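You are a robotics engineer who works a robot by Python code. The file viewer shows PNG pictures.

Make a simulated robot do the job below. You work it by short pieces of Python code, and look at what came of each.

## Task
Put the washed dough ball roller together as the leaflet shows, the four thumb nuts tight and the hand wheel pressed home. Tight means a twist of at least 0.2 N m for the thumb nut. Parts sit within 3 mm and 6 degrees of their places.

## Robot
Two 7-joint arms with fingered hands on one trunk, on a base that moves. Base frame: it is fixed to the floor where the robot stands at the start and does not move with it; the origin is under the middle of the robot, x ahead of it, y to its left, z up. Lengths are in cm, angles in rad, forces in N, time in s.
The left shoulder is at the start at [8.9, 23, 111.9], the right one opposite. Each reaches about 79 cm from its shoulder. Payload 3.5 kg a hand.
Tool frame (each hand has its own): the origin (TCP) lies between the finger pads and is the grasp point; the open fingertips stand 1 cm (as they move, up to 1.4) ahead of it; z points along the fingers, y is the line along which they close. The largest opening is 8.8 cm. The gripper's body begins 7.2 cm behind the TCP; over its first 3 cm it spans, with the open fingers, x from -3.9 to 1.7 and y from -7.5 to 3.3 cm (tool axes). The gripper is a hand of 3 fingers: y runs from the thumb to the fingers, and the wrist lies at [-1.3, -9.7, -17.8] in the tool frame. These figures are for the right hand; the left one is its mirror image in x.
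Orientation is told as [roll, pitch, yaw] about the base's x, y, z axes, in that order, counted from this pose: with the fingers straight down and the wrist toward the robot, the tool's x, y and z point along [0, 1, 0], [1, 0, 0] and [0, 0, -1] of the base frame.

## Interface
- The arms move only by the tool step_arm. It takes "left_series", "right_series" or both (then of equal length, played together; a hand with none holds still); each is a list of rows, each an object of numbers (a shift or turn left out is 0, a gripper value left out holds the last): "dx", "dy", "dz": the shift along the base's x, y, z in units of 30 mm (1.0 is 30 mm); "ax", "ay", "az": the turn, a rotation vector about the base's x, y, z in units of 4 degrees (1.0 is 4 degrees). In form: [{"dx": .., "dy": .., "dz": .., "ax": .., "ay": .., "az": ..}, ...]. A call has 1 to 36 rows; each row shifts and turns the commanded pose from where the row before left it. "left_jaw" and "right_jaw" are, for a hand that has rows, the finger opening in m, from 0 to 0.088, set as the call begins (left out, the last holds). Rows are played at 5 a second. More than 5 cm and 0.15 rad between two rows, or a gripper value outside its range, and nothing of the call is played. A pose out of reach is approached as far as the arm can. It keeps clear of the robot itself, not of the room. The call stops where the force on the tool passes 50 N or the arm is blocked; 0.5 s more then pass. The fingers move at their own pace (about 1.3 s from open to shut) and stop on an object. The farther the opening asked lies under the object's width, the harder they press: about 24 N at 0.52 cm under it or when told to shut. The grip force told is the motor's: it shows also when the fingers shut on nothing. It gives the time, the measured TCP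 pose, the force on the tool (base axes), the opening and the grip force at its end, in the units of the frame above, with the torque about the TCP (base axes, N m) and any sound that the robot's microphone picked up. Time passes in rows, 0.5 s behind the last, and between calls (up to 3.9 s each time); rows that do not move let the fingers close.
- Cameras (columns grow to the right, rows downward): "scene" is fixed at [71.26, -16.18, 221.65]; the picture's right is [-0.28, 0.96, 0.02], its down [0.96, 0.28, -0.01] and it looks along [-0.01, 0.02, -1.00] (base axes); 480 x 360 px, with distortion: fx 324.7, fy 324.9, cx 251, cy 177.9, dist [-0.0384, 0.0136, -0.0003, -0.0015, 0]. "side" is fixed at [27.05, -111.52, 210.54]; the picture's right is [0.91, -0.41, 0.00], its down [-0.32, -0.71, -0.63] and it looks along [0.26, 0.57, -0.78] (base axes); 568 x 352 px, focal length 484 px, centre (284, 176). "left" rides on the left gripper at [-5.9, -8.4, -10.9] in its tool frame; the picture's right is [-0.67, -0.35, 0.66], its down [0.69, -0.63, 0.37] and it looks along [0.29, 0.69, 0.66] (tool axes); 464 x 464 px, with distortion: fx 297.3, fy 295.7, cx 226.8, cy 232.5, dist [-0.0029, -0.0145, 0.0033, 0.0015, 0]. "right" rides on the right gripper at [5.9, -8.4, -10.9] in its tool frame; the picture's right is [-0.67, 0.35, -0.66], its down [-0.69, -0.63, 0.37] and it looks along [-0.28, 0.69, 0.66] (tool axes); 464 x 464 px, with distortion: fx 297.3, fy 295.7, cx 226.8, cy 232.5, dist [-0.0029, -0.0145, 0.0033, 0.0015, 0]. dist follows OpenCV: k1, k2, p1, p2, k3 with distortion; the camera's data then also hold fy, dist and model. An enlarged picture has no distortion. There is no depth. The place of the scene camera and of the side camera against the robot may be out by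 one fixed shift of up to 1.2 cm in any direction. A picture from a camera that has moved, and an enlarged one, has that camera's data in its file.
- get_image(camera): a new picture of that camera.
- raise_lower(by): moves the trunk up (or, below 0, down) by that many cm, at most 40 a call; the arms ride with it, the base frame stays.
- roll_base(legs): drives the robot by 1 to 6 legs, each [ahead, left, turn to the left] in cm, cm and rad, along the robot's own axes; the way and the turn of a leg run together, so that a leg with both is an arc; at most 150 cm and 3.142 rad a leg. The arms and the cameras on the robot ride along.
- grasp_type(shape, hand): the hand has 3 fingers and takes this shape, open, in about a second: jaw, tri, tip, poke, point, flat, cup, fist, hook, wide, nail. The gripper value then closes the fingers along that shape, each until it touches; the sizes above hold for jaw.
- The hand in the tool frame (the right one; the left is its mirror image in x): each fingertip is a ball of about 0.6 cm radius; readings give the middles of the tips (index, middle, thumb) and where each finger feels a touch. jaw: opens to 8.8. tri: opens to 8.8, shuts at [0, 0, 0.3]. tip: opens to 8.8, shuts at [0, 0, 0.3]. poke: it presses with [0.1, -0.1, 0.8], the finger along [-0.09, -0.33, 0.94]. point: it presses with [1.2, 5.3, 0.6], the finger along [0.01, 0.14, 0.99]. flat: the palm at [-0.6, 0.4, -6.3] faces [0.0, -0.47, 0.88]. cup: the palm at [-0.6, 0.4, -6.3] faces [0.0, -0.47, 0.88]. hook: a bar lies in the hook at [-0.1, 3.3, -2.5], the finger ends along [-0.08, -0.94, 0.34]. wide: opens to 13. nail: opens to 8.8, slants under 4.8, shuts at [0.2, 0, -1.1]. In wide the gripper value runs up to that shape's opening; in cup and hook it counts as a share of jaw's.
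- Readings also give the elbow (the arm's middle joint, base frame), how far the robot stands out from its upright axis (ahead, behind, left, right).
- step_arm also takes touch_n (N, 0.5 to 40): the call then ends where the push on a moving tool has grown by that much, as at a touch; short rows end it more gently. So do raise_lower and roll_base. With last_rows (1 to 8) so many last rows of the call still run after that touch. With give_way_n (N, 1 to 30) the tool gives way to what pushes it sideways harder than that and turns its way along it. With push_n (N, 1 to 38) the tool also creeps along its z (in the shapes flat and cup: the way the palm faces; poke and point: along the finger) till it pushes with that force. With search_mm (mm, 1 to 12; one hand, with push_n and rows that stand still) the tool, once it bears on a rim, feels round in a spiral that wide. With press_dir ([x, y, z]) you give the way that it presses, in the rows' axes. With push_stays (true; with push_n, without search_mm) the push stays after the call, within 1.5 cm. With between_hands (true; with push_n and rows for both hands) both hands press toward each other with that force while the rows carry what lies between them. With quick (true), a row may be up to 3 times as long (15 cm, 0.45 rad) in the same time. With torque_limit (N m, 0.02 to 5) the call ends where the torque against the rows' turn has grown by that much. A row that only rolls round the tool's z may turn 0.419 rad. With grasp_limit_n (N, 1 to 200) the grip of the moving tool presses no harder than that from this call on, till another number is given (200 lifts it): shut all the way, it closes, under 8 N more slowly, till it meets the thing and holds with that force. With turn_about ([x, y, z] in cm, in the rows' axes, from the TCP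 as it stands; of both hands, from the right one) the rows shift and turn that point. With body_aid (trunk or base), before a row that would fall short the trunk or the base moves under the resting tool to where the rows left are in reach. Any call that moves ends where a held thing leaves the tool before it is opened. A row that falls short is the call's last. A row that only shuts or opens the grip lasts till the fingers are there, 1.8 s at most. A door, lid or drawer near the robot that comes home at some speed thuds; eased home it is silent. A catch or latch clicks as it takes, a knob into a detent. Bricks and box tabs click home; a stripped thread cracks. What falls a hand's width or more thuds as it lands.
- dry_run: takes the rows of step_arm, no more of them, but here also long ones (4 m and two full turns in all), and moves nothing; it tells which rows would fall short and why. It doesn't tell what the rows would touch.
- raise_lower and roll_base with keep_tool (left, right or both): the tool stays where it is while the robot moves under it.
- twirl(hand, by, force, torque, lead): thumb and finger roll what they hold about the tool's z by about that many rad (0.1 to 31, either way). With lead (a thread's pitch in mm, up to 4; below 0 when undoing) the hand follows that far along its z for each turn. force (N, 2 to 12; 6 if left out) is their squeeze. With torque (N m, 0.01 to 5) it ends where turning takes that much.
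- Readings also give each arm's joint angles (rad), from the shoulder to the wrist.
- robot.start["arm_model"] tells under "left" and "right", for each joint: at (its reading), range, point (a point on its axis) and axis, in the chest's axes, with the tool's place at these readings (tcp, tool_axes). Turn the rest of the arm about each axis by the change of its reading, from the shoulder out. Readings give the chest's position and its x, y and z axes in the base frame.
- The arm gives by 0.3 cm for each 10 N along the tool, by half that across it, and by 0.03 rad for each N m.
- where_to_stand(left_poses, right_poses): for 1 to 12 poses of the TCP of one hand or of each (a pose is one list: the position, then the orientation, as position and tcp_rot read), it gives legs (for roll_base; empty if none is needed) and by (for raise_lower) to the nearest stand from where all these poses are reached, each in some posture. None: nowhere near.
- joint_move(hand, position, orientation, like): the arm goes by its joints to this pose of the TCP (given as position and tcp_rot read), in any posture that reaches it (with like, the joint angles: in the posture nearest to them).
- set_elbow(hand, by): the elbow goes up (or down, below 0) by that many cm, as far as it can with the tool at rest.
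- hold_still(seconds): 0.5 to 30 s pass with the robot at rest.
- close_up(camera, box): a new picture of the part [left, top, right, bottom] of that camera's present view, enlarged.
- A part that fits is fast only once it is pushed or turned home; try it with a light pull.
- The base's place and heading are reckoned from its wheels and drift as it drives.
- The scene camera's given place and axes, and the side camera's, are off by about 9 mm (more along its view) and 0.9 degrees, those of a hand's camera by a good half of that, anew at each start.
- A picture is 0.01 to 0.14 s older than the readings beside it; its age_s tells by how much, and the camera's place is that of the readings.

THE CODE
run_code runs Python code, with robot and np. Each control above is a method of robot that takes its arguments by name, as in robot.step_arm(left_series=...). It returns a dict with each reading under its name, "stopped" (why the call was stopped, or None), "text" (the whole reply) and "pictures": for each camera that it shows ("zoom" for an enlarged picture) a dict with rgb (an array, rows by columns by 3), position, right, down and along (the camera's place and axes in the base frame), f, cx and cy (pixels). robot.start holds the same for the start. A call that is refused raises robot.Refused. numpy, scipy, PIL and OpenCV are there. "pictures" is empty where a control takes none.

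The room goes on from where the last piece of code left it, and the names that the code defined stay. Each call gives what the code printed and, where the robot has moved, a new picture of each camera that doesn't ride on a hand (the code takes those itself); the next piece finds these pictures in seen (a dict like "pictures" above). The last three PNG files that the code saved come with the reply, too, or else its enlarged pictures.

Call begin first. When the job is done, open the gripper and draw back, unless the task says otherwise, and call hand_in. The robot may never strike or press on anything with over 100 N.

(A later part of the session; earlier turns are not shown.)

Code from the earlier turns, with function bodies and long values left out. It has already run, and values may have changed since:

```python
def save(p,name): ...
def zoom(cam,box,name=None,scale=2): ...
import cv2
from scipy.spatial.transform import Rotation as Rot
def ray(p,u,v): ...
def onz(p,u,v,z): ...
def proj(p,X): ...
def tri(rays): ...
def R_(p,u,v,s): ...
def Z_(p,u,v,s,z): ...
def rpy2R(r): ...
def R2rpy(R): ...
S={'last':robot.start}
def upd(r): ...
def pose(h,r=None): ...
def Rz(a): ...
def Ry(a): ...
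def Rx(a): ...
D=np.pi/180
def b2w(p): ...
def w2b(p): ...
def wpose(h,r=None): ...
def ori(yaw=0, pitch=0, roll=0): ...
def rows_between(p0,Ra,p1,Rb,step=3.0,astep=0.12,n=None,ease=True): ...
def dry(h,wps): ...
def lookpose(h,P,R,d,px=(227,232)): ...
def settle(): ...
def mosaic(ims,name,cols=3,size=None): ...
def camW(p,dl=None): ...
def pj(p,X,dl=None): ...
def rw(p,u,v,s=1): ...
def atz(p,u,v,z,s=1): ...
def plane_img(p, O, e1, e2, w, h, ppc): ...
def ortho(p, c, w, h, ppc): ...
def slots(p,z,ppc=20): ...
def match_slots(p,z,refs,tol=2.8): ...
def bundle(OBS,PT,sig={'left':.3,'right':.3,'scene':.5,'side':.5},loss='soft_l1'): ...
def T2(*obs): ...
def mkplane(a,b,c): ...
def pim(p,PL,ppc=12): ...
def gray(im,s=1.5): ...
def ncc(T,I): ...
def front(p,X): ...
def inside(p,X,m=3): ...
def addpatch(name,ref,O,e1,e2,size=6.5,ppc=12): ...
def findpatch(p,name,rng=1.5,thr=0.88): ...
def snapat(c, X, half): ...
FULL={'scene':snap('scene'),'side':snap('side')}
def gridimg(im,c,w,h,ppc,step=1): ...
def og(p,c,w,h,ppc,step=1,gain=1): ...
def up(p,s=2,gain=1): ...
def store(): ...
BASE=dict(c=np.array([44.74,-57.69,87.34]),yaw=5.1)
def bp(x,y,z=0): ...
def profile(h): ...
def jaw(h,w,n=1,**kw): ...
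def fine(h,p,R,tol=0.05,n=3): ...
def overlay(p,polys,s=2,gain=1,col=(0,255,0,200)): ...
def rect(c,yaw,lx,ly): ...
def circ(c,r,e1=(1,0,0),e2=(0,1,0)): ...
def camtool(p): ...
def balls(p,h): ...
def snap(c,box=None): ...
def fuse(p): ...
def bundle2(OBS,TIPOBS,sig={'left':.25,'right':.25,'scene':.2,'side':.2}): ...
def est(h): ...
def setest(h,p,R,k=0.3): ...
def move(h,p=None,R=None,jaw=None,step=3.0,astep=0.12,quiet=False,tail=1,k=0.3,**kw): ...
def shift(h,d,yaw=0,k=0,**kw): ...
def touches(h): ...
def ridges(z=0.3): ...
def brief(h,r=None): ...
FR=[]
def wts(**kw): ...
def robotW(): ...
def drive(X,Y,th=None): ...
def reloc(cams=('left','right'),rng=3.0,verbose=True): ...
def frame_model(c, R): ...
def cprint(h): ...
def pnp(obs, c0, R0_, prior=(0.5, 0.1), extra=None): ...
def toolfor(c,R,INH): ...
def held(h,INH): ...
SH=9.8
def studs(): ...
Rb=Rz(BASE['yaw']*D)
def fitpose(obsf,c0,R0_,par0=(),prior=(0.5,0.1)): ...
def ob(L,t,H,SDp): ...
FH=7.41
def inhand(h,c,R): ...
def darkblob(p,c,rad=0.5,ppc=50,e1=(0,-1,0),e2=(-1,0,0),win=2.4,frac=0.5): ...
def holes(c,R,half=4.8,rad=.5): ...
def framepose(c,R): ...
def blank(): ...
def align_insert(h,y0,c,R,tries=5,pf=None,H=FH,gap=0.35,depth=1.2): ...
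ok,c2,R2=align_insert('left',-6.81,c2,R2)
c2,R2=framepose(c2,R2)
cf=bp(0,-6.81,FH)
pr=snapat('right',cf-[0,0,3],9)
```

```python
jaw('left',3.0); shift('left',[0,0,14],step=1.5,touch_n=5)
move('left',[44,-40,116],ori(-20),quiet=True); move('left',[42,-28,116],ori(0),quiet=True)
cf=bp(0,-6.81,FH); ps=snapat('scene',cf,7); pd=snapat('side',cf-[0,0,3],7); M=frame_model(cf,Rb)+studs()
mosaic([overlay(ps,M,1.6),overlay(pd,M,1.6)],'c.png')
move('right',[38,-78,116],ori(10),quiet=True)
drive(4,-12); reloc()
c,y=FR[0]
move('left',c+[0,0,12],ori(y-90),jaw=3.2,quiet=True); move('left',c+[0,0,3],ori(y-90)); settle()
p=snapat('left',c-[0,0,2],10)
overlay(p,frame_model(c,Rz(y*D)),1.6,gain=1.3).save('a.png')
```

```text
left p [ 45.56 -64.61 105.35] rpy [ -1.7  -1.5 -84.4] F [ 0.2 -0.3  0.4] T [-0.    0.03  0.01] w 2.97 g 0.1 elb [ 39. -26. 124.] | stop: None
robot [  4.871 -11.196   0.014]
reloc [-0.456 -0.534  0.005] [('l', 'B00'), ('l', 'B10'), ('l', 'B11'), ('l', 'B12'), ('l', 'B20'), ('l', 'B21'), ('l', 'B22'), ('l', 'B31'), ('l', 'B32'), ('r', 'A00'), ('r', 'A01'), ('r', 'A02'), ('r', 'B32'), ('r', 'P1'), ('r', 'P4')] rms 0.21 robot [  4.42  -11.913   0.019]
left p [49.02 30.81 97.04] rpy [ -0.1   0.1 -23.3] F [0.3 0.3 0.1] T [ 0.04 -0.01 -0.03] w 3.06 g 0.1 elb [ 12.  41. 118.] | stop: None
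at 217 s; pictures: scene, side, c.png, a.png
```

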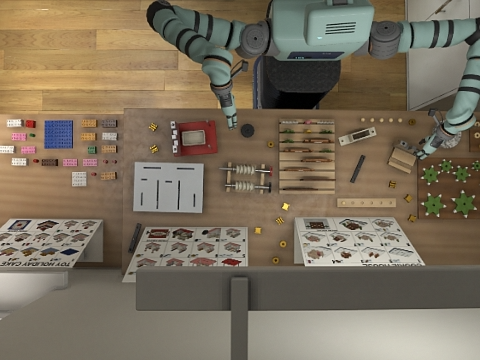

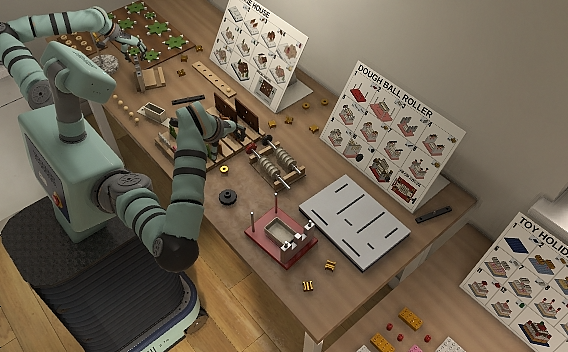

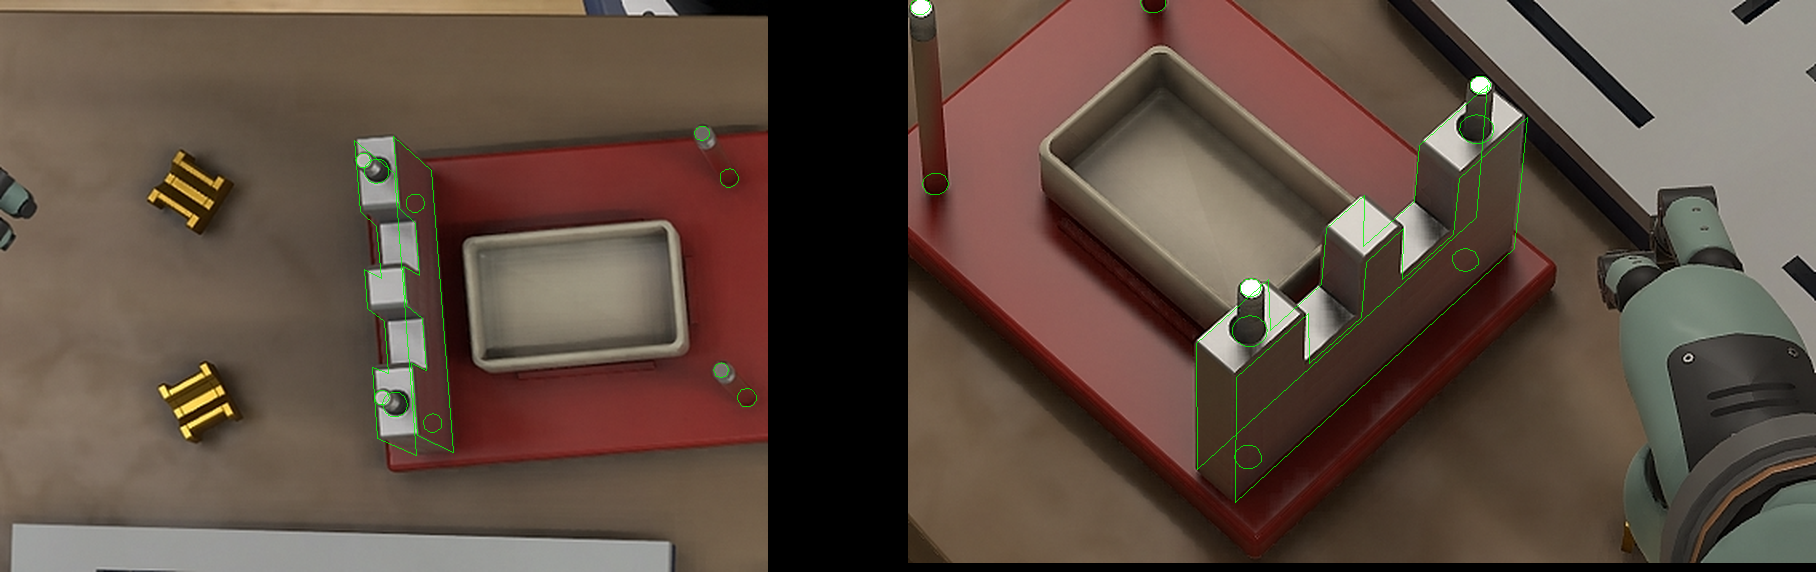

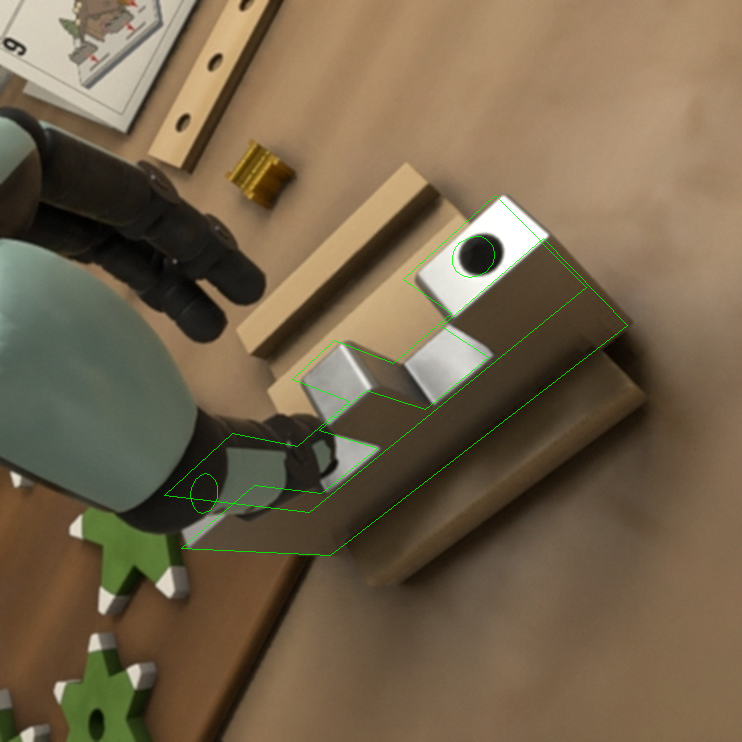

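```python
upd(robot.grasp_type(shape='tri',hand='left')); jaw('left',3.2)
g=c+Rz((y-90)*D)@[0.0,-0.15,0]+[0,0,-3.6]
move('left',g,ori(y-90),step=1,touch_n=4)
jaw('left',0,grasp_limit_n=13); settle(); brief('left'); cprint('left')
shift('left',[0,0,1],step=0.3,tail=3); shift('left',[0,0,11],step=1.5,tail=3); cprint('left')
P,R=est('left'); INH=inhand('left',P+[0,0,3.6],Rz(y*D))
move('left',[48,12,114],ori(-50),quiet=True,step=2)
move('left',[46,0,114],ori(-84.9),step=2)
drive(2,-46); reloc(); cprint('left')
p=snapat('left',est('left')[0],9); P,R=camtool(p)
overlay(p,frame_model(P+R@INH[0],R@INH[1]),1.6,gain=1.3).save('a.png')
```

```text
left p [48.87 30.46 90.77] rpy [ -0.1   0.1 -23.3] F [ 0.2  0.7 -0.2] T [ 0.   -0.02  0.  ] w 3.26 g 0.0 elb [ 14.  41. 118.] | stop: None
left p [48.88 30.5  90.73] rpy [  0.1   0.1 -23.3] F [ 0.6 -0.5  0.4] T [-0.02 -0.02 -0.01] w 1.05 g 13.2 elb [ 14.  41. 118.] | stop: None
left touch [[-0.81, 0.57, 0.32], [0.74, 0.66, 0.39], [-0.06, -1.02, 0.22]] tips [[-0.79, 0.95, 0.33], [0.72, 1.09, 0.41], [-0.03, -1.26, 0.15]]
left p [48.93 30.56 91.62] rpy [ -0.1   0.1 -23.3] F [-0.2 -0.2 -2.9] T [-0.    0.02  0.03] w 1.08 g 13.0 elb [ 13.  41. 118.] | stop: None
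left p [ 49.01  30.66 102.6 ] rpy [ -0.1   0.1 -23.3] F [ 0.3  0.6 -2.9] T [ 0.    0.01 -0.01] w 1.08 g 13.5 elb [ 12.  41. 118.] | stop: None
left touch [[-0.7, 0.65, 0.21], [0.54, 0.62, 0.34], [-0.07, -0.95, 0.16]] tips [[-0.79, 0.95, 0.33], [0.63, 0.91, 0.28], [-0.1, -1.42, 0.14]]
left p [ 46.13   0.05 113.98] rpy [ -0.1  -0.4 -85.2] F [ 1.   0.3 -2.5] T [ 0.04  0.01 -0.01] w 1.19 g 13.2 elb [ 28.  32. 127.] | stop: None
robot [  1.441 -46.268   0.025]
reloc [ 0.063  0.478 -0.002] [('l', 'A02'), ('r', 'A02'), ('r', 'A10'), ('r', 'A11'), ('r', 'A12'), ('r', 'A20'), ('r', 'A21'), ('r', 'A22'), ('r', 'A30'), ('r', 'A31'), ('r', 'A32'), ('r', 'P0'), ('r', 'P1'), ('r', 'P2'), ('r', 'P3'), ('r', 'P4')] rms 0.14 robot [  1.501 -45.725   0.023]
left touch [[-0.81, 0.69, 0.3], [0.93, 0.61, 0.3], [0.1, -0.99, 0.14]] tips [[-0.78, 1.05, 0.27], [0.89, 0.88, 0.25], [-0.03, -1.4, 0.23]]
at 237 s; pictures: scene, side, a.png
```

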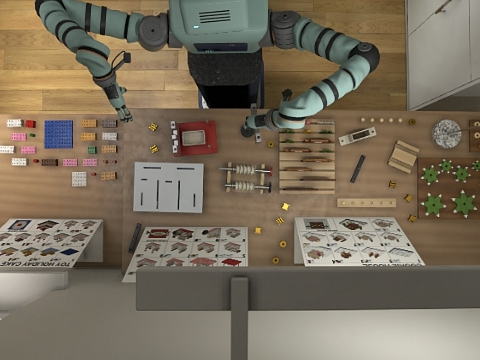

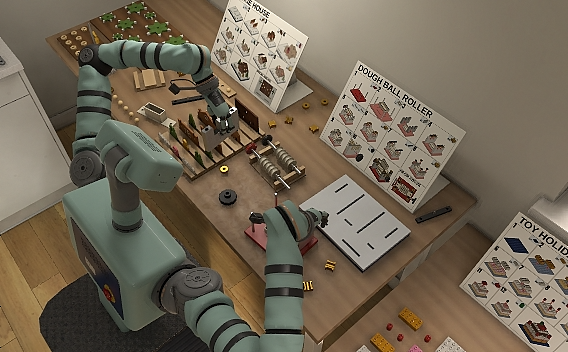

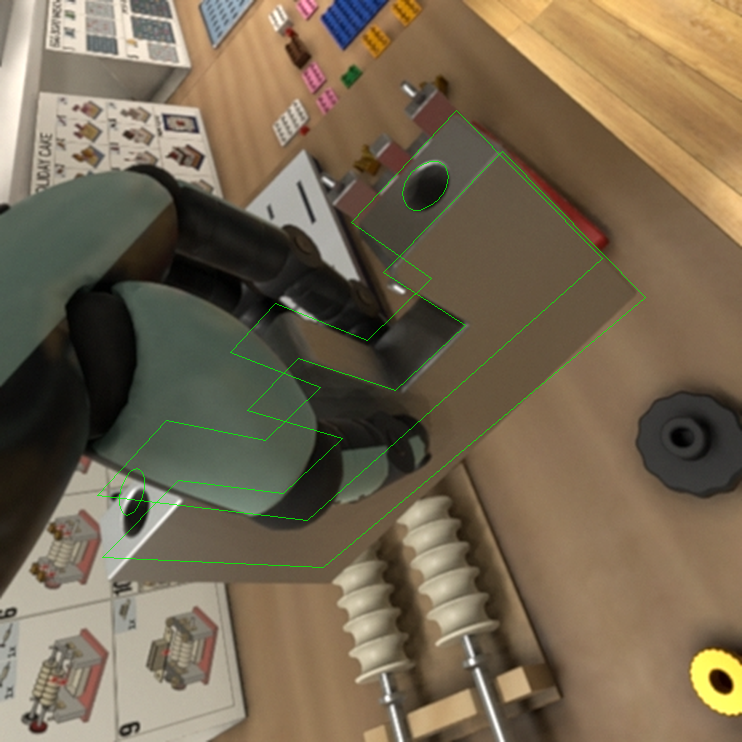

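```python
Ro=ori(55,-15); q=lookpose('right',bp(0,0,9),Ro,32,(150,190)); move('right',q,Ro)
P,R=toolfor(bp(0,6.81,SH+FH+8),Rb,INH); move('left',P,R,quiet=True,step=2)
P,R=toolfor(bp(0,6.81,SH+FH+1.2),Rb,INH); move('left',P,R,step=1.5); settle()
cf,Rf=held('left',INH); c2,R2=framepose(cf,Rf); c2,R2=framepose(c2,R2)
pl=snapat('left',c2-[0,0,5],10); pr=snapat('right',c2-[0,0,6],9); ps=snapat('scene',c2,7); pd=snapat('side',c2,7)
M=frame_model(c2,R2)+studs()
mosaic([overlay(pl,M,1.7,1.3),overlay(pr,M,1.7,1.3)],'a.png'); mosaic([overlay(ps,M,1.4),overlay(pd,M,1.4)],'c.png')
```

```text
right p [ 40.11 -73.9  105.42] rpy [ -0.1 -15.3  55. ] F [-1.2 -0.4 -0.4] T [0.03 0.03 0.01] w 8.08 g 0.0 elb [  6. -97. 120.] | stop: None
left p [ 44.16 -51.19 101.98] rpy [ -0.1   0.1 -85. ] F [ 0.4 -0.2 -3.2] T [-0.02 -0.02  0.01] w 1.14 g 12.3 elb [ 36. -15. 126.] | stop: None
hole in base [-4.862  6.737 17.923] err 0.004
hole in base [ 4.746  7.104 18.255] err 0.013
hole in base [-4.865  6.731 17.929] err 0.006
hole in base [ 4.745  7.099 18.259] err 0.011
at 244 s; pictures: scene, side, a.png, c.png
```

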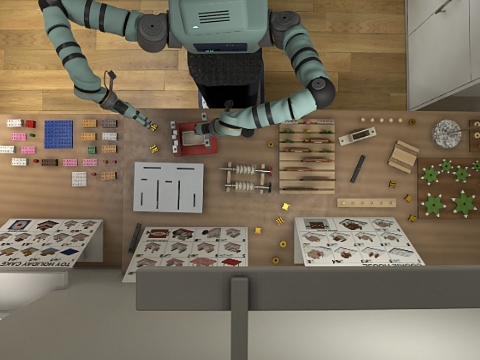

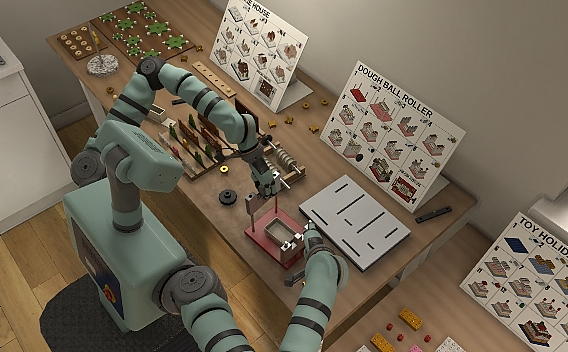

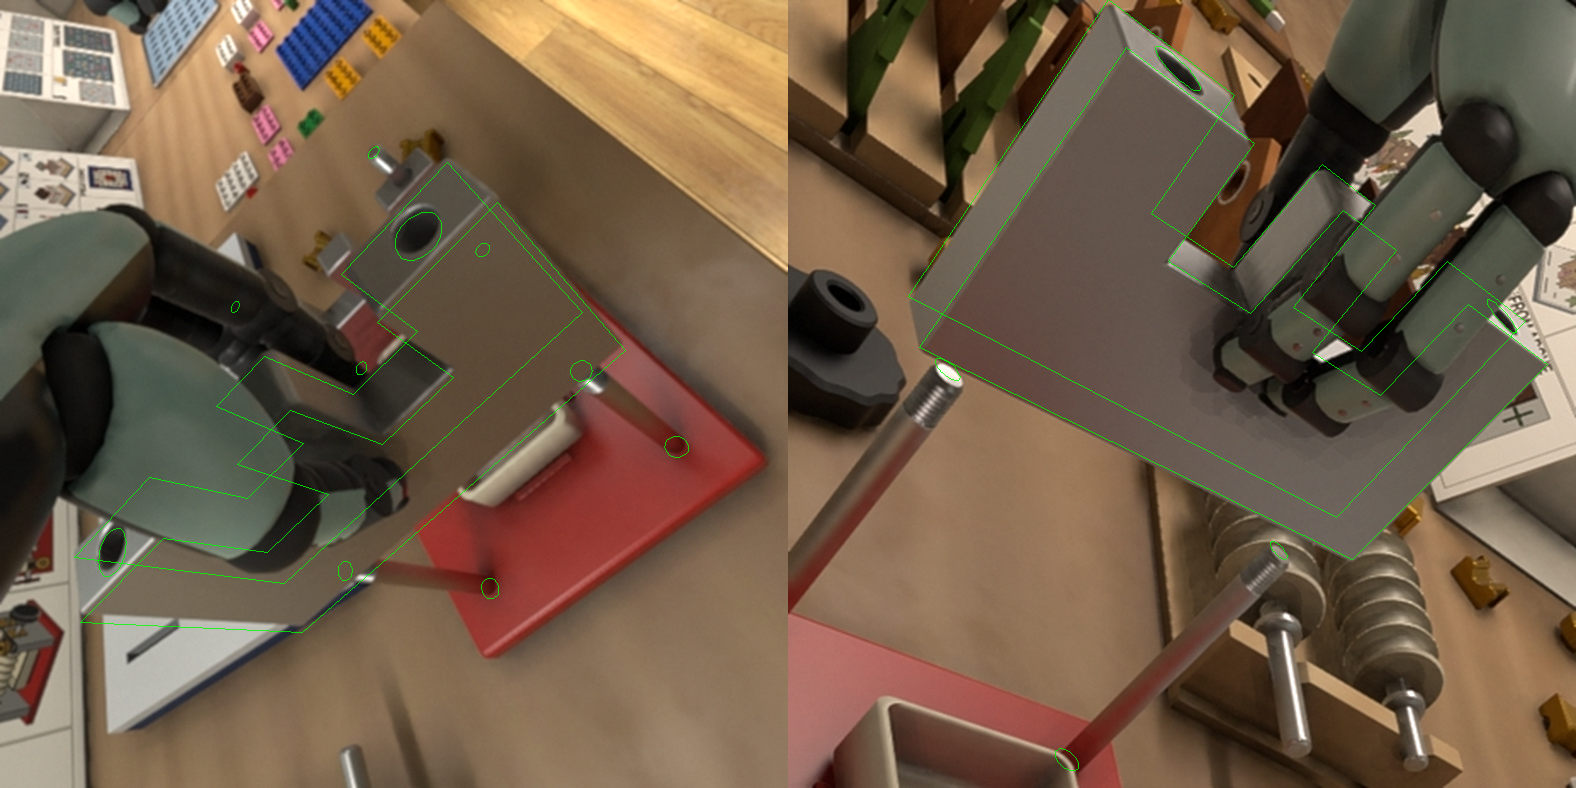

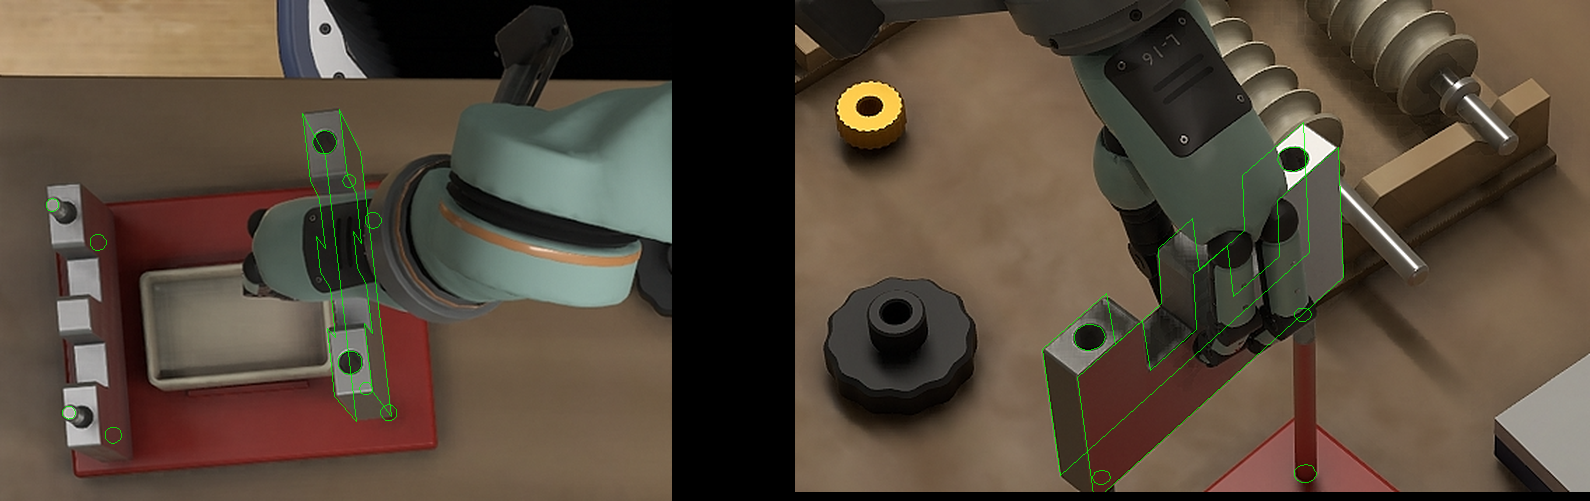

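```python
ok,c2,R2=align_insert('left',6.81,c2,R2); print(ok)
c2,R2=framepose(c2,R2)
if ok:
    e=bp(0,6.81,0)-c2; rem=c2[2]-FH-BASE['c'][2]; print(e,rem)
    shift('left',[e[0]*.5,e[1]*.5,-4],step=0.4,touch_n=7,tail=2)
    if not S['last']['stopped']: shift('left',[0,0,-(rem-4.6)],step=0.4,touch_n=7,tail=2)
    if not S['last']['stopped']: shift('left',[0,0,-1.0],step=0.12,touch_n=6,tail=0)
settle(); brief('left')
cf=bp(0,6.81,FH)
pr=snapat('right',cf-[0,0,3],9); overlay(pr,frame_model(cf,Rb)+studs(),1.7,gain=1.3).save('b.png')
```

```text
hole in base [-4.867  6.738 17.925] err 0.001
hole in base [ 4.732  7.102 18.269] err 0.023
err [0.197 0.12  0.542] yaw 2.17
hole in base [-4.793  6.814 17.561] err 0.002
hole in base [ 4.816  6.871 17.564] err 0.024
err [0.013 0.032 0.003] yaw 0.34
left p [ 44.15 -51.08  99.92] rpy [ -2.1  -0.3 -86.6] F [ 0.  -0.6 -3.5] T [0.   0.   0.01] w 1.14 g 13.1 elb [ 37. -14. 124.] | stop: None
True
hole in base [-4.761  6.937 15.964] err 0.034
hole in base [ 4.838  6.95  16.042] err 0.049
[ -0.027  -0.136 -16.003] 8.592796515696179
left p [ 44.2  -51.26  96.11] rpy [ -2.1  -0.3 -86.8] F [-0.  -0.8 -3.4] T [-0.01 -0.02 -0.06] w 1.15 g 12.8 elb [ 38. -15. 123.] | stop: None
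left p [ 44.12 -51.23  91.99] rpy [ -2.1  -0.3 -86.8] F [ 0.2  0.3 -3.1] T [-0.02  0.03  0.02] w 1.15 g 12.5 elb [ 38. -15. 121.] | stop: None
left p [ 44.13 -51.27  91.51] rpy [ -2.1  -0.3 -86.6] F [-0.   0.3 -1.3] T [-0.03  0.03  0.04] w 1.15 g 13.1 elb [ 39. -16. 120.] | stop: stopped in row 9 (left hand): the force on the tool changed by as much as was asked
left p [ 44.13 -51.26  91.51] rpy [ -2.1  -0.3 -86.6] F [ 0.  -0.3 -0.8] T [ 0.03  0.   -0.02] w 1.11 g 13.2 elb [ 38. -16. 120.] | stop: None
at 255 s; pictures: scene, side, b.png
```

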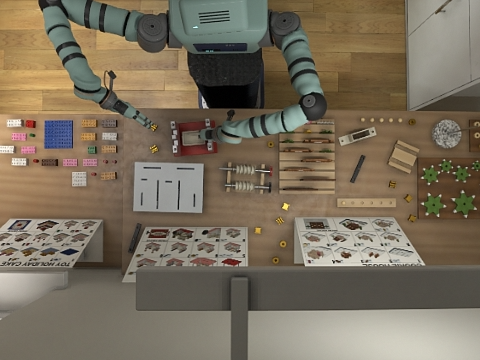

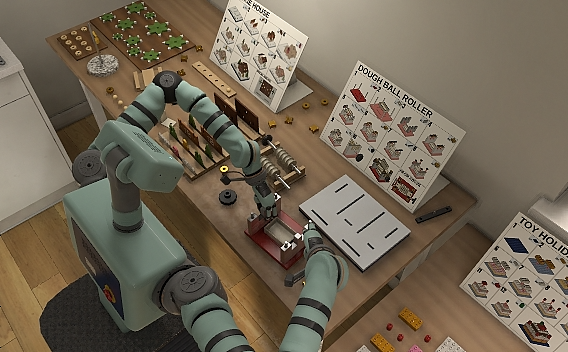

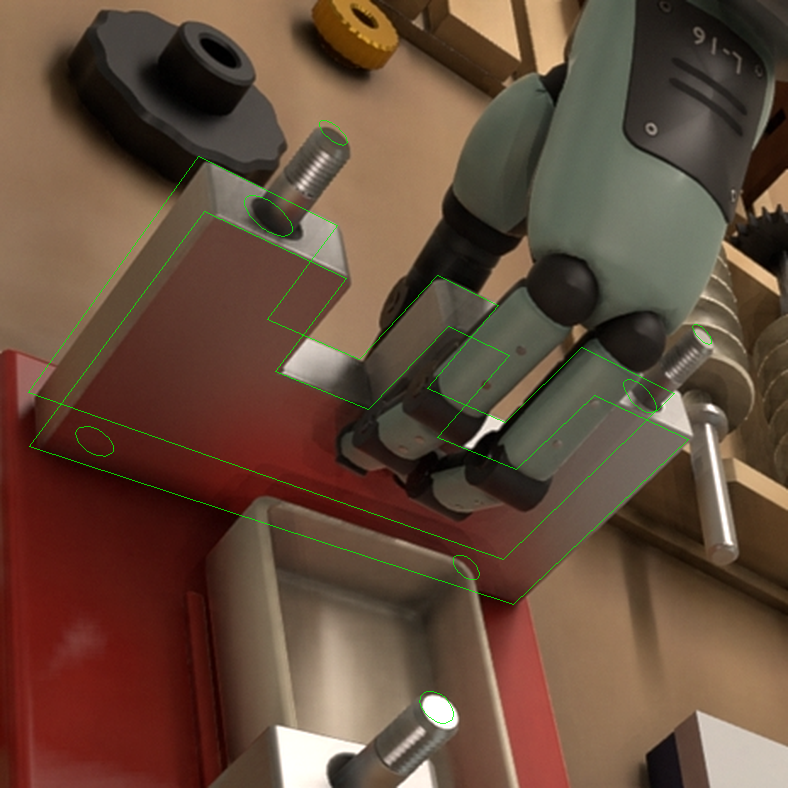

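```python
jaw('left',3.0); shift('left',[0,0,15],step=1.5,touch_n=5)
move('left',[42,-25,116],ori(0),quiet=True); upd(robot.grasp_type(shape='jaw',hand='left'))
move('right',[34,-92,112],ori(30),quiet=True); settle()
def baseortho(z,name='a.png',ppc=55,w=22,h=15):
    ps=snapat('scene',bp(0,0,z),9); im,_=plane_img(ps,bp(0,0,z),Rb@[0,-1,0],Rb@[-1,0,0],w,h,ppc)
    I=gridimg(im,[0,0,0],w,h,ppc); I.save(name); return ps
baseortho(FH)
bs=snapat('scene',[44.5,-74,87],7); bd=snapat('side',[44.5,-74,87],7)
mosaic([og(bs,[44.5,-74,87.3],7,13,60),og(bd,[44.5,-74,87.3],7,13,60)],'b.png')
pr=snapat('right',[44.5,-74,87],7); up(pr,2,1.3).save('c.png')
```

```text
left p [ 43.99 -51.28 106.5 ] rpy [ -2.1  -0.3 -86.6] F [-0.7  0.2 -0.4] T [-0.01 -0.04  0.03] w 2.97 g 0.0 elb [ 36. -14. 127.] | stop: None
at 270 s; pictures: scene, side, a.png, b.png, c.png
```

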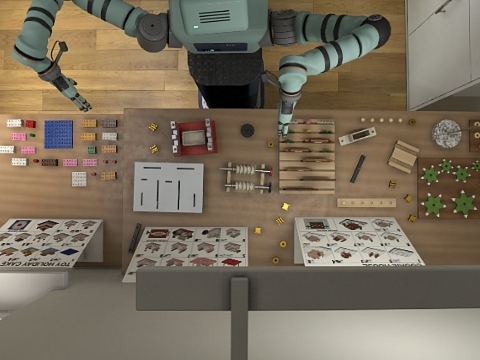

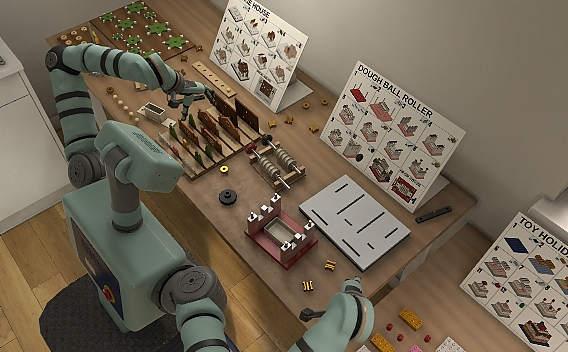

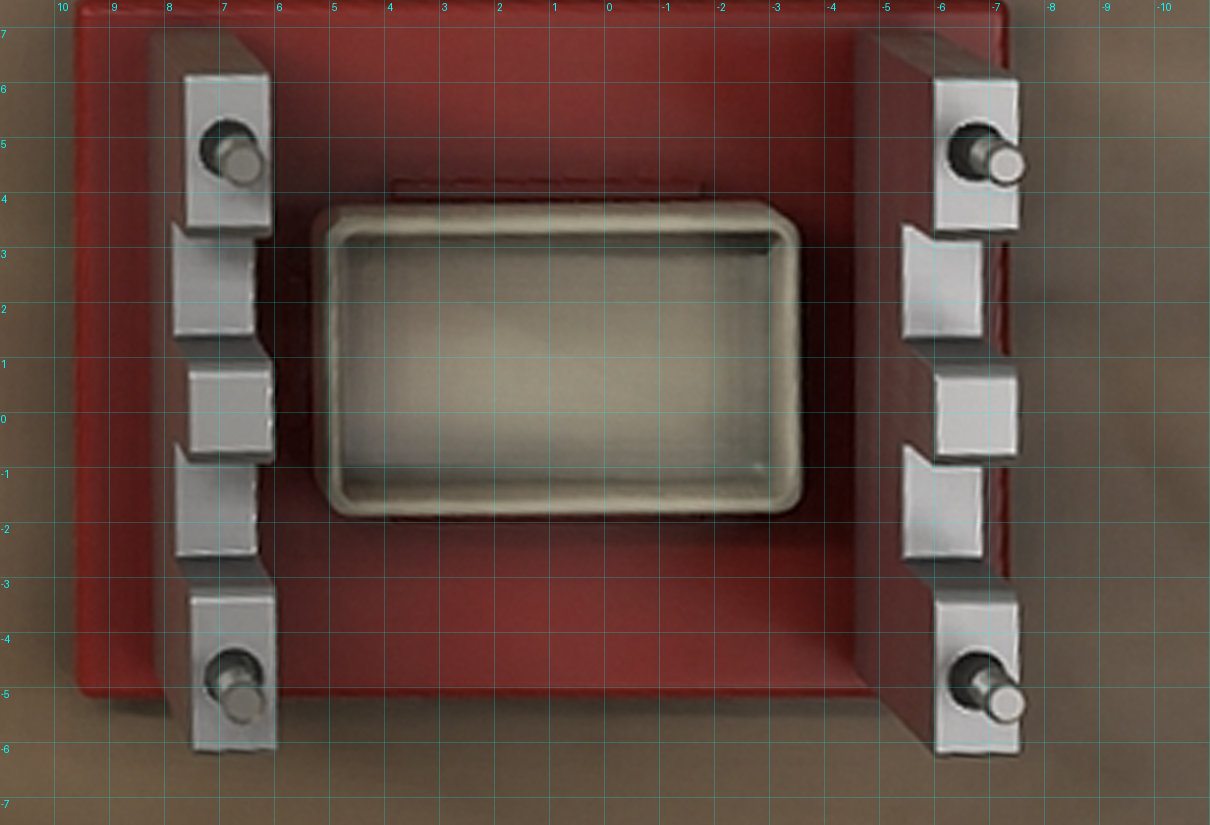

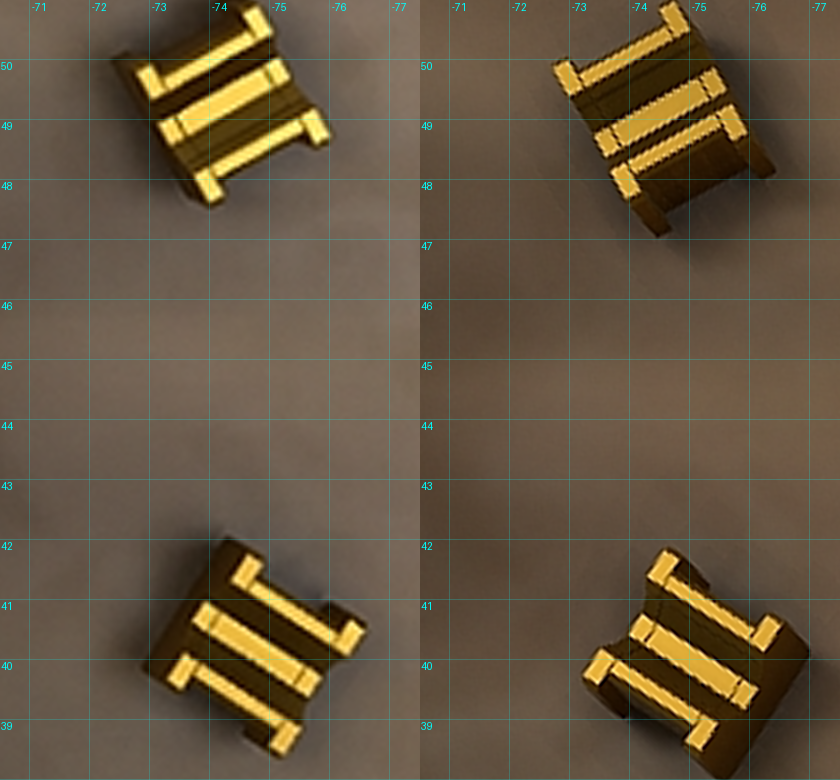

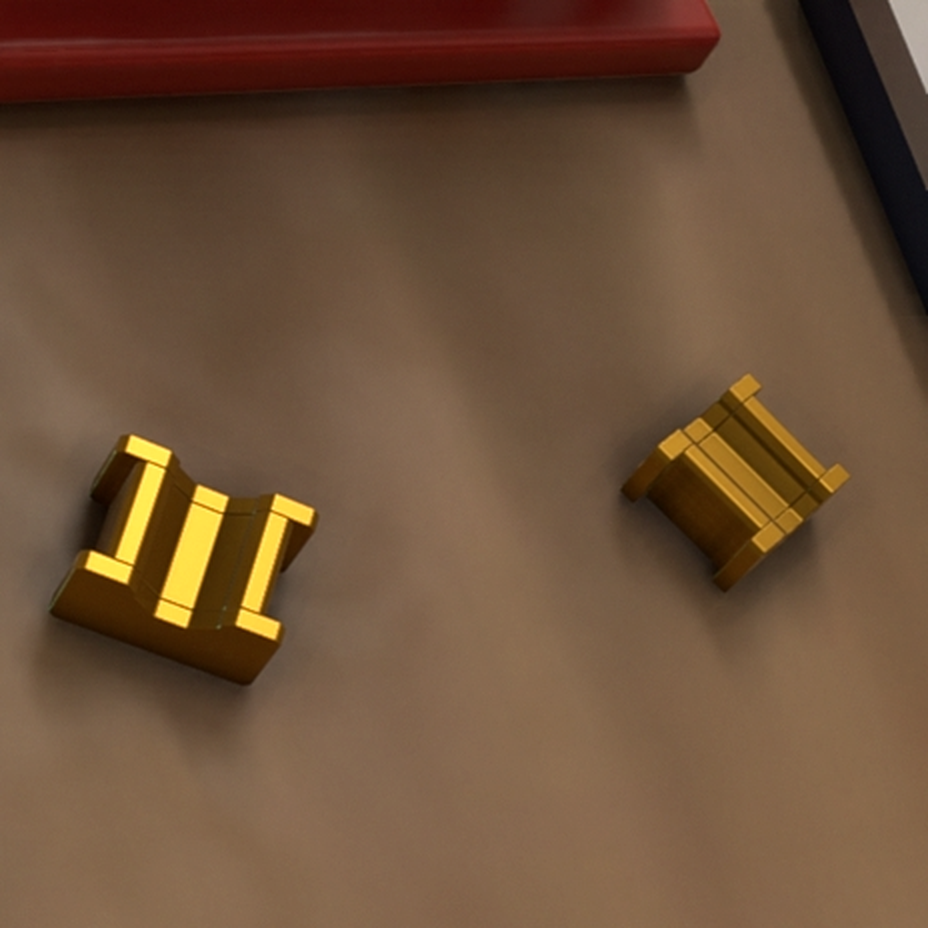

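```python
from scipy.optimize import minimize
def segs(polys,ds=0.08):
    P=[];T=[]
    for L in polys:
        L=np.array(L,float)
        for a,b in zip(L[:-1],L[1:]):
            l=np.linalg.norm(b-a); n=max(1,int(round(l/ds)))
            for t in (np.arange(n)+.5)/n: P.append(a+(b-a)*t); T.append((b-a)/l)
    return np.array(P),np.array(T)
def grads(p,sig):
    key=('g',round(sig,2))
    if key not in p:
        im=np.log(p['rgb'].astype(np.float32)+12); im=cv2.GaussianBlur(im,(0,0),sig)
        p[key]=(cv2.Sobel(im,cv2.CV_32F,1,0,ksize=1)*sig/2,cv2.Sobel(im,cv2.CV_32F,0,1,ksize=1)*sig/2)
    return p[key]
def bil(A,uv):
    H,Wd=A.shape[:2]; u=np.clip(uv[:,0],0,Wd-1.001); v=np.clip(uv[:,1],0,H-1.001); i=v.astype(int); j=u.astype(int); a=(v-i)[:,None]; b=(u-j)[:,None]
    return A[i,j]*(1-a)*(1-b)+A[i+1,j]*a*(1-b)+A[i,j+1]*(1-a)*b+A[i+1,j+1]*a*b
class Cam:
    def __init__(s,p,X):
        s.p=p; s.o,s.R=camW(p); s.ppc=p['f']/((np.array(X)-s.o)@s.R)[2]
    def pj(s,X):
        if s.p.get('dist') is not None: return pj(s.p,X)
        c=(X-s.o)@s.R; return c[:,:2]/c[:,2:]*s.p['f']+[s.p['cx'],s.p['cy']]
def escore(cams,P,T,blur):
    tot=0
    for c in cams:
        gx,gy=grads(c.p,max(0.8,blur*c.ppc)); uv=c.pj(P); t=c.pj(P+0.01*T)-uv; t/=np.linalg.norm(t,axis=1)[:,None]+1e-9
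        g=np.linalg.norm(bil(gx,uv)*t[:,1:]-bil(gy,uv)*t[:,:1],axis=1); tot+=np.mean(np.tanh(g/0.25))
    return tot/len(cams)
def efit(pics,polys,c0,R0_,dof=(0,1,2,5),rng=0.3,yawr=6,verbose=True,ds=0.08):
    P,T=segs(polys,ds); c0=np.array(c0,float); cams=[Cam(p,c0) for p in pics]; L=max(1.0,np.abs(P[:,:2]).max()); dof=list(dof)
    def full(y): x=np.zeros(6); x[dof]=y; return x
    def ps_(x): return c0+x[:3],Rot.from_rotvec(x[3:]/L).as_matrix()@R0_
    def f(x,b): c,R=ps_(x); return -escore(cams,c+P@R.T,T@R.T,b)
    g=np.arange(-rng,rng+.01,0.1); ys=np.linspace(-yawr,yawr,1+2*int(np.ceil(yawr*D*L/0.12)))*D*L if 5 in dof and yawr>0 else [0]
    cand=sorted([(f(np.array([a,b,0,0,0,w]),0.06),a,b,w) for a in g for b in g for w in ys])[:3]; best=None
    for _,a,b,w in cand:
        y=np.array([a,b,0,0,0,w])[dof]
        for bl,st in[(0.06,0.08),(0.025,0.03)]:
            s=minimize(lambda y:f(full(y),bl),y,method='Nelder-Mead',options=dict(initial_simplex=np.vstack([y,y+st*np.eye(len(y))]),xatol=0.003,fatol=1e-4)); y=s.x
        if best is None or s.fun<best.fun: best=s
    x=full(best.x); c,R=ps_(x)
    if verbose: print('efit',np.round(c,2),'yaw',round(yawof(R),1),'shift',np.round(x[:3],2),'rot',np.round(x[3:]/L/D,1),'score',round(-best.fun,2))
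    return c,R
def yawof(R): return float(np.degrees(np.arctan2(R[1,0],R[0,0])))
def place(polys,c,R): return [np.array(c)+np.array(L,float)@R.T for L in polys]
# bearing frames: origin in the middle of the top, y along the groove
LB=[[(s*x,y,0) for x,y in[(0.72,1.2),(1.3,1.2),(1.3,.9),(1.0,.9),(1.0,-.9),(1.3,-.9),(1.3,-1.2),(0.72,-1.2),(0.72,1.2)]] for s in(-1,1)]+[[(-.22,1.2,-.55),(.22,1.2,-.55),(.22,-1.2,-.55),(-.22,-1.2,-.55),(-.22,1.2,-.55)]]
UB=[[(x,y,0) for x,y in[(1.3,1.2),(1.3,.9),(1.0,.9),(1.0,-.9),(1.3,-.9),(1.3,-1.2),(-1.3,-1.2),(-1.3,-.9),(-1,-.9),(-1,.9),(-1.3,.9),(-1.3,1.2),(1.3,1.2)]]]
ZT=85.9; PARTS={}; ims=[]
for nm,px,yw,M in [('L1',(153,127),-32,LB),('L2',(154,149),27,LB),('L3',(279,221),-57,LB),('L4',(392,184),-10,LB),('U1',(285,206),-110,UB),('U2',(258,229),88,UB),('U3',(408,197),-42,UB),('U4',(412,218),-20,UB)]:
    c=atz(FULL['scene'],*px,87.4); a=snapat('scene',c,3); b=snapat('side',c,3)
    c,R=efit([a],M,c,Rz(yw*D),dof=(0,1,5),rng=0.5,yawr=12,verbose=False)
    print(nm,end=' '); c,R=efit([a,b],M,c,R,rng=0.1,yawr=0); PARTS[nm]=(c,R)
    for p in (a,b):
        I=overlay(p,place(M,c,R),2.5); u,v=(pj(p,c)+.5)*2.5; ims.append(I.crop((int(u)-130,int(v)-130,int(u)+130,int(v)+130)))
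mosaic(ims,'a.png',cols=4)
```

```text
L1 efit [ 40.15 -74.93  87.4 ] yaw -32.8 shift [ 0.05 -0.03  0.  ] rot [0.  0.  0.7] score 0.93
L2 efit [ 49.3  -74.34  87.4 ] yaw 29.2 shift [ 0.01 -0.    0.  ] rot [0.  0.  0.2] score 0.92
L3 efit [ 78.58 -22.3   87.3 ] yaw -54.1 shift [ 0.02  0.   -0.1 ] rot [0.  0.  0.1] score 0.83
L4 efit [63.35 25.21 87.34] yaw -12.9 shift [ 0.06  0.   -0.06] rot [ 0.   0.  -0.2] score 0.7
U1 efit [ 72.61 -20.    87.34] yaw -111.5 shift [ 0.02 -0.   -0.06] rot [0.  0.  0.6] score 0.75
U2 efit [ 82.5  -31.37  87.35] yaw 86.8 shift [ 0.01 -0.06 -0.05] rot [0.  0.  0.2] score 0.75
U3 efit [69.   31.63 87.41] yaw -43.4 shift [-0.06  0.06  0.01] rot [0.  0.  0.9] score 0.45
U4 efit [77.53 33.58 87.23] yaw -25.1 shift [ 0.01  0.09 -0.17] rot [ 0.  0. -0.] score 0.75
at 270 s; pictures: a.png
```

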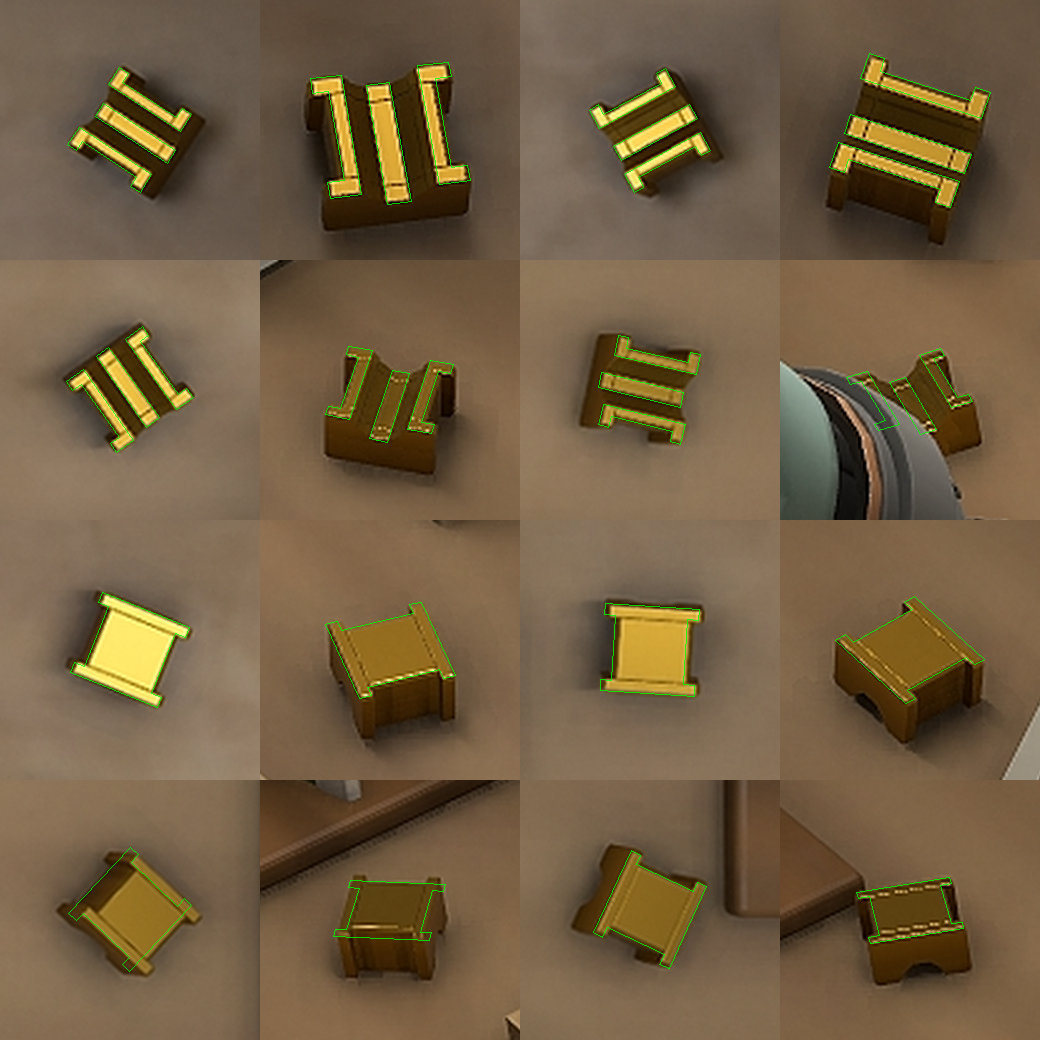

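```python
c=atz(FULL['scene'],408,197,87.3); a=snapat('scene',c,3); b=snapat('side',c,3)
c,R=efit([a],UB,c,Rz(47*D),dof=(0,1,5),rng=0.5,yawr=12); PARTS['U3']=efit([a,b],UB,c,R,rng=.1,yawr=0)
def crop(p,polys,c,half=3,size=460,gain=1.2):
    cm=Cam(p,c); s=size/(2*half*cm.ppc); I=overlay(p,polys,s,gain); u,v=(pj(p,c)+.5)*s
    return I.crop((int(u-size/2),int(v-size/2),int(u+size/2),int(v+size/2)))
upd(robot.grasp_type(shape='tri',hand='right')); jaw('right',4.0)
c,R=PARTS['L1']; yw=yawof(R)+90
print(dry('right',[(c+[0,0,12],ori(yw)),(c+[0,0,-.3],ori(yw))]).split('\n')[0])
move('right',c+[0,0,12],ori(yw),quiet=True); move('right',c+[0,0,2.5],ori(yw)); settle()
p=snapat('right',c,4); c1,R1=efit([p],LB,c,R,dof=(0,1,5))
overlay(p,place(LB,c1,R1)+balls(p,'right'),1.6,1.3).save('a.png')
```

```text
efit [69.17 32.04 87.3 ] yaw 47.2 shift [0.58 0.46 0.  ] rot [0.  0.  0.2] score 0.73
efit [69.18 32.09 87.17] yaw 47.2 shift [ 0.02  0.05 -0.13] rot [ 0.   0.  -0.1] score 0.69
every row is in reach
right p [ 40.23 -74.94  89.95] rpy [ 0.1 -0.2 57.2] F [-0.4  0.   0.2] T [-0.03  0.02  0.04] w 4.0 g 0.2 elb [ 13. -98. 119.] | stop: None
efit [ 40.22 -75.01  87.4 ] yaw -33.1 shift [ 0.07 -0.09  0.  ] rot [ 0.   0.  -0.3] score 0.58
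at 276 s; pictures: scene, side, a.png
```

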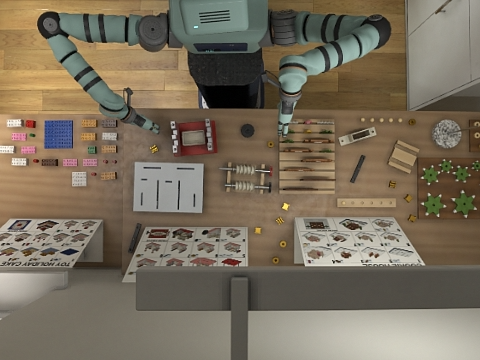

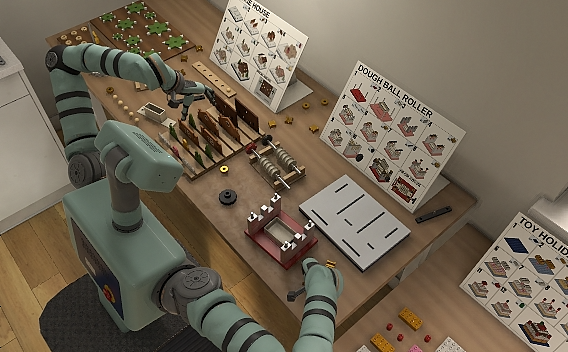

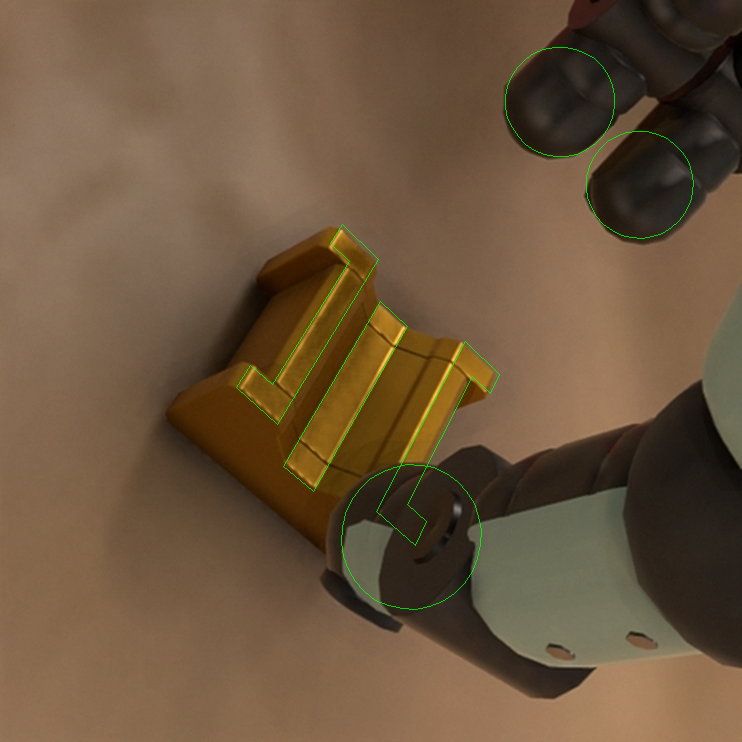

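```python
move('right',[c1[0],c1[1],87.9],ori(yw),jaw=3.4,step=1,quiet=True)
shift('right',[0,0,-1.4],step=0.12,touch_n=2.0,tail=0); cprint('right')
zt_touch=est('right')[0][2]
shift('right',[0,0,0.04],quiet=True)
jaw('right',0,grasp_limit_n=7); settle(); brief('right'); cprint('right')
p0=snapat('right',c1,4)
shift('right',[0,0,3],step=0.6); cprint('right'); settle()
p=snapat('right',c1+[0,0,3],4)
mosaic([overlay(p0,place(LB,c1,R1),1.6,1.3),overlay(p,place(LB,c1+[0,0,3],R1),1.6,1.3)],'a.png')
```

```text
right p [ 40.15 -74.85  87.08] rpy [-0.  -0.2 57. ] F [ 0.8 -0.6  1.2] T [ 0.   -0.03 -0.02] w 3.42 g 0.0 elb [ 15. -98. 118.] | stop: stopped in row 10 (right hand): the force on the tool changed by as much as was asked
right touch [[1.06, 2.48, 1.11], None, None] tips [[0.6, 2.3, 0.44], [-0.77, 2.39, 0.27], [-0.01, -2.43, 0.24]]
right p [ 40.13 -74.84  87.07] rpy [ 0.1 -0.2 57.2] F [0.1 0.2 0.4] T [ 0.02 -0.01 -0.03] w 1.94 g 6.9 elb [ 15. -98. 118.] | stop: None
right touch [[0.79, 0.96, 0.37], [-0.69, 0.94, 0.28], [-0.03, -1.36, 0.23]] tips [[0.68, 1.41, 0.44], [-0.73, 1.38, 0.28], [0.04, -1.74, 0.18]]
right p [ 40.2  -75.02  90.04] rpy [ 0.1 -0.1 57.2] F [-0.1 -0.1 -0.5] T [-0.02 -0.02 -0.02] w 1.93 g 7.1 elb [ 13. -98. 119.] | stop: None
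right touch [[0.74, 0.94, 0.38], [-0.75, 1.0, 0.25], [-0.05, -1.48, 0.16]] tips [[0.68, 1.41, 0.44], [-0.73, 1.38, 0.28], [0.04, -1.74, 0.18]]
at 284 s; pictures: scene, side, a.png
```

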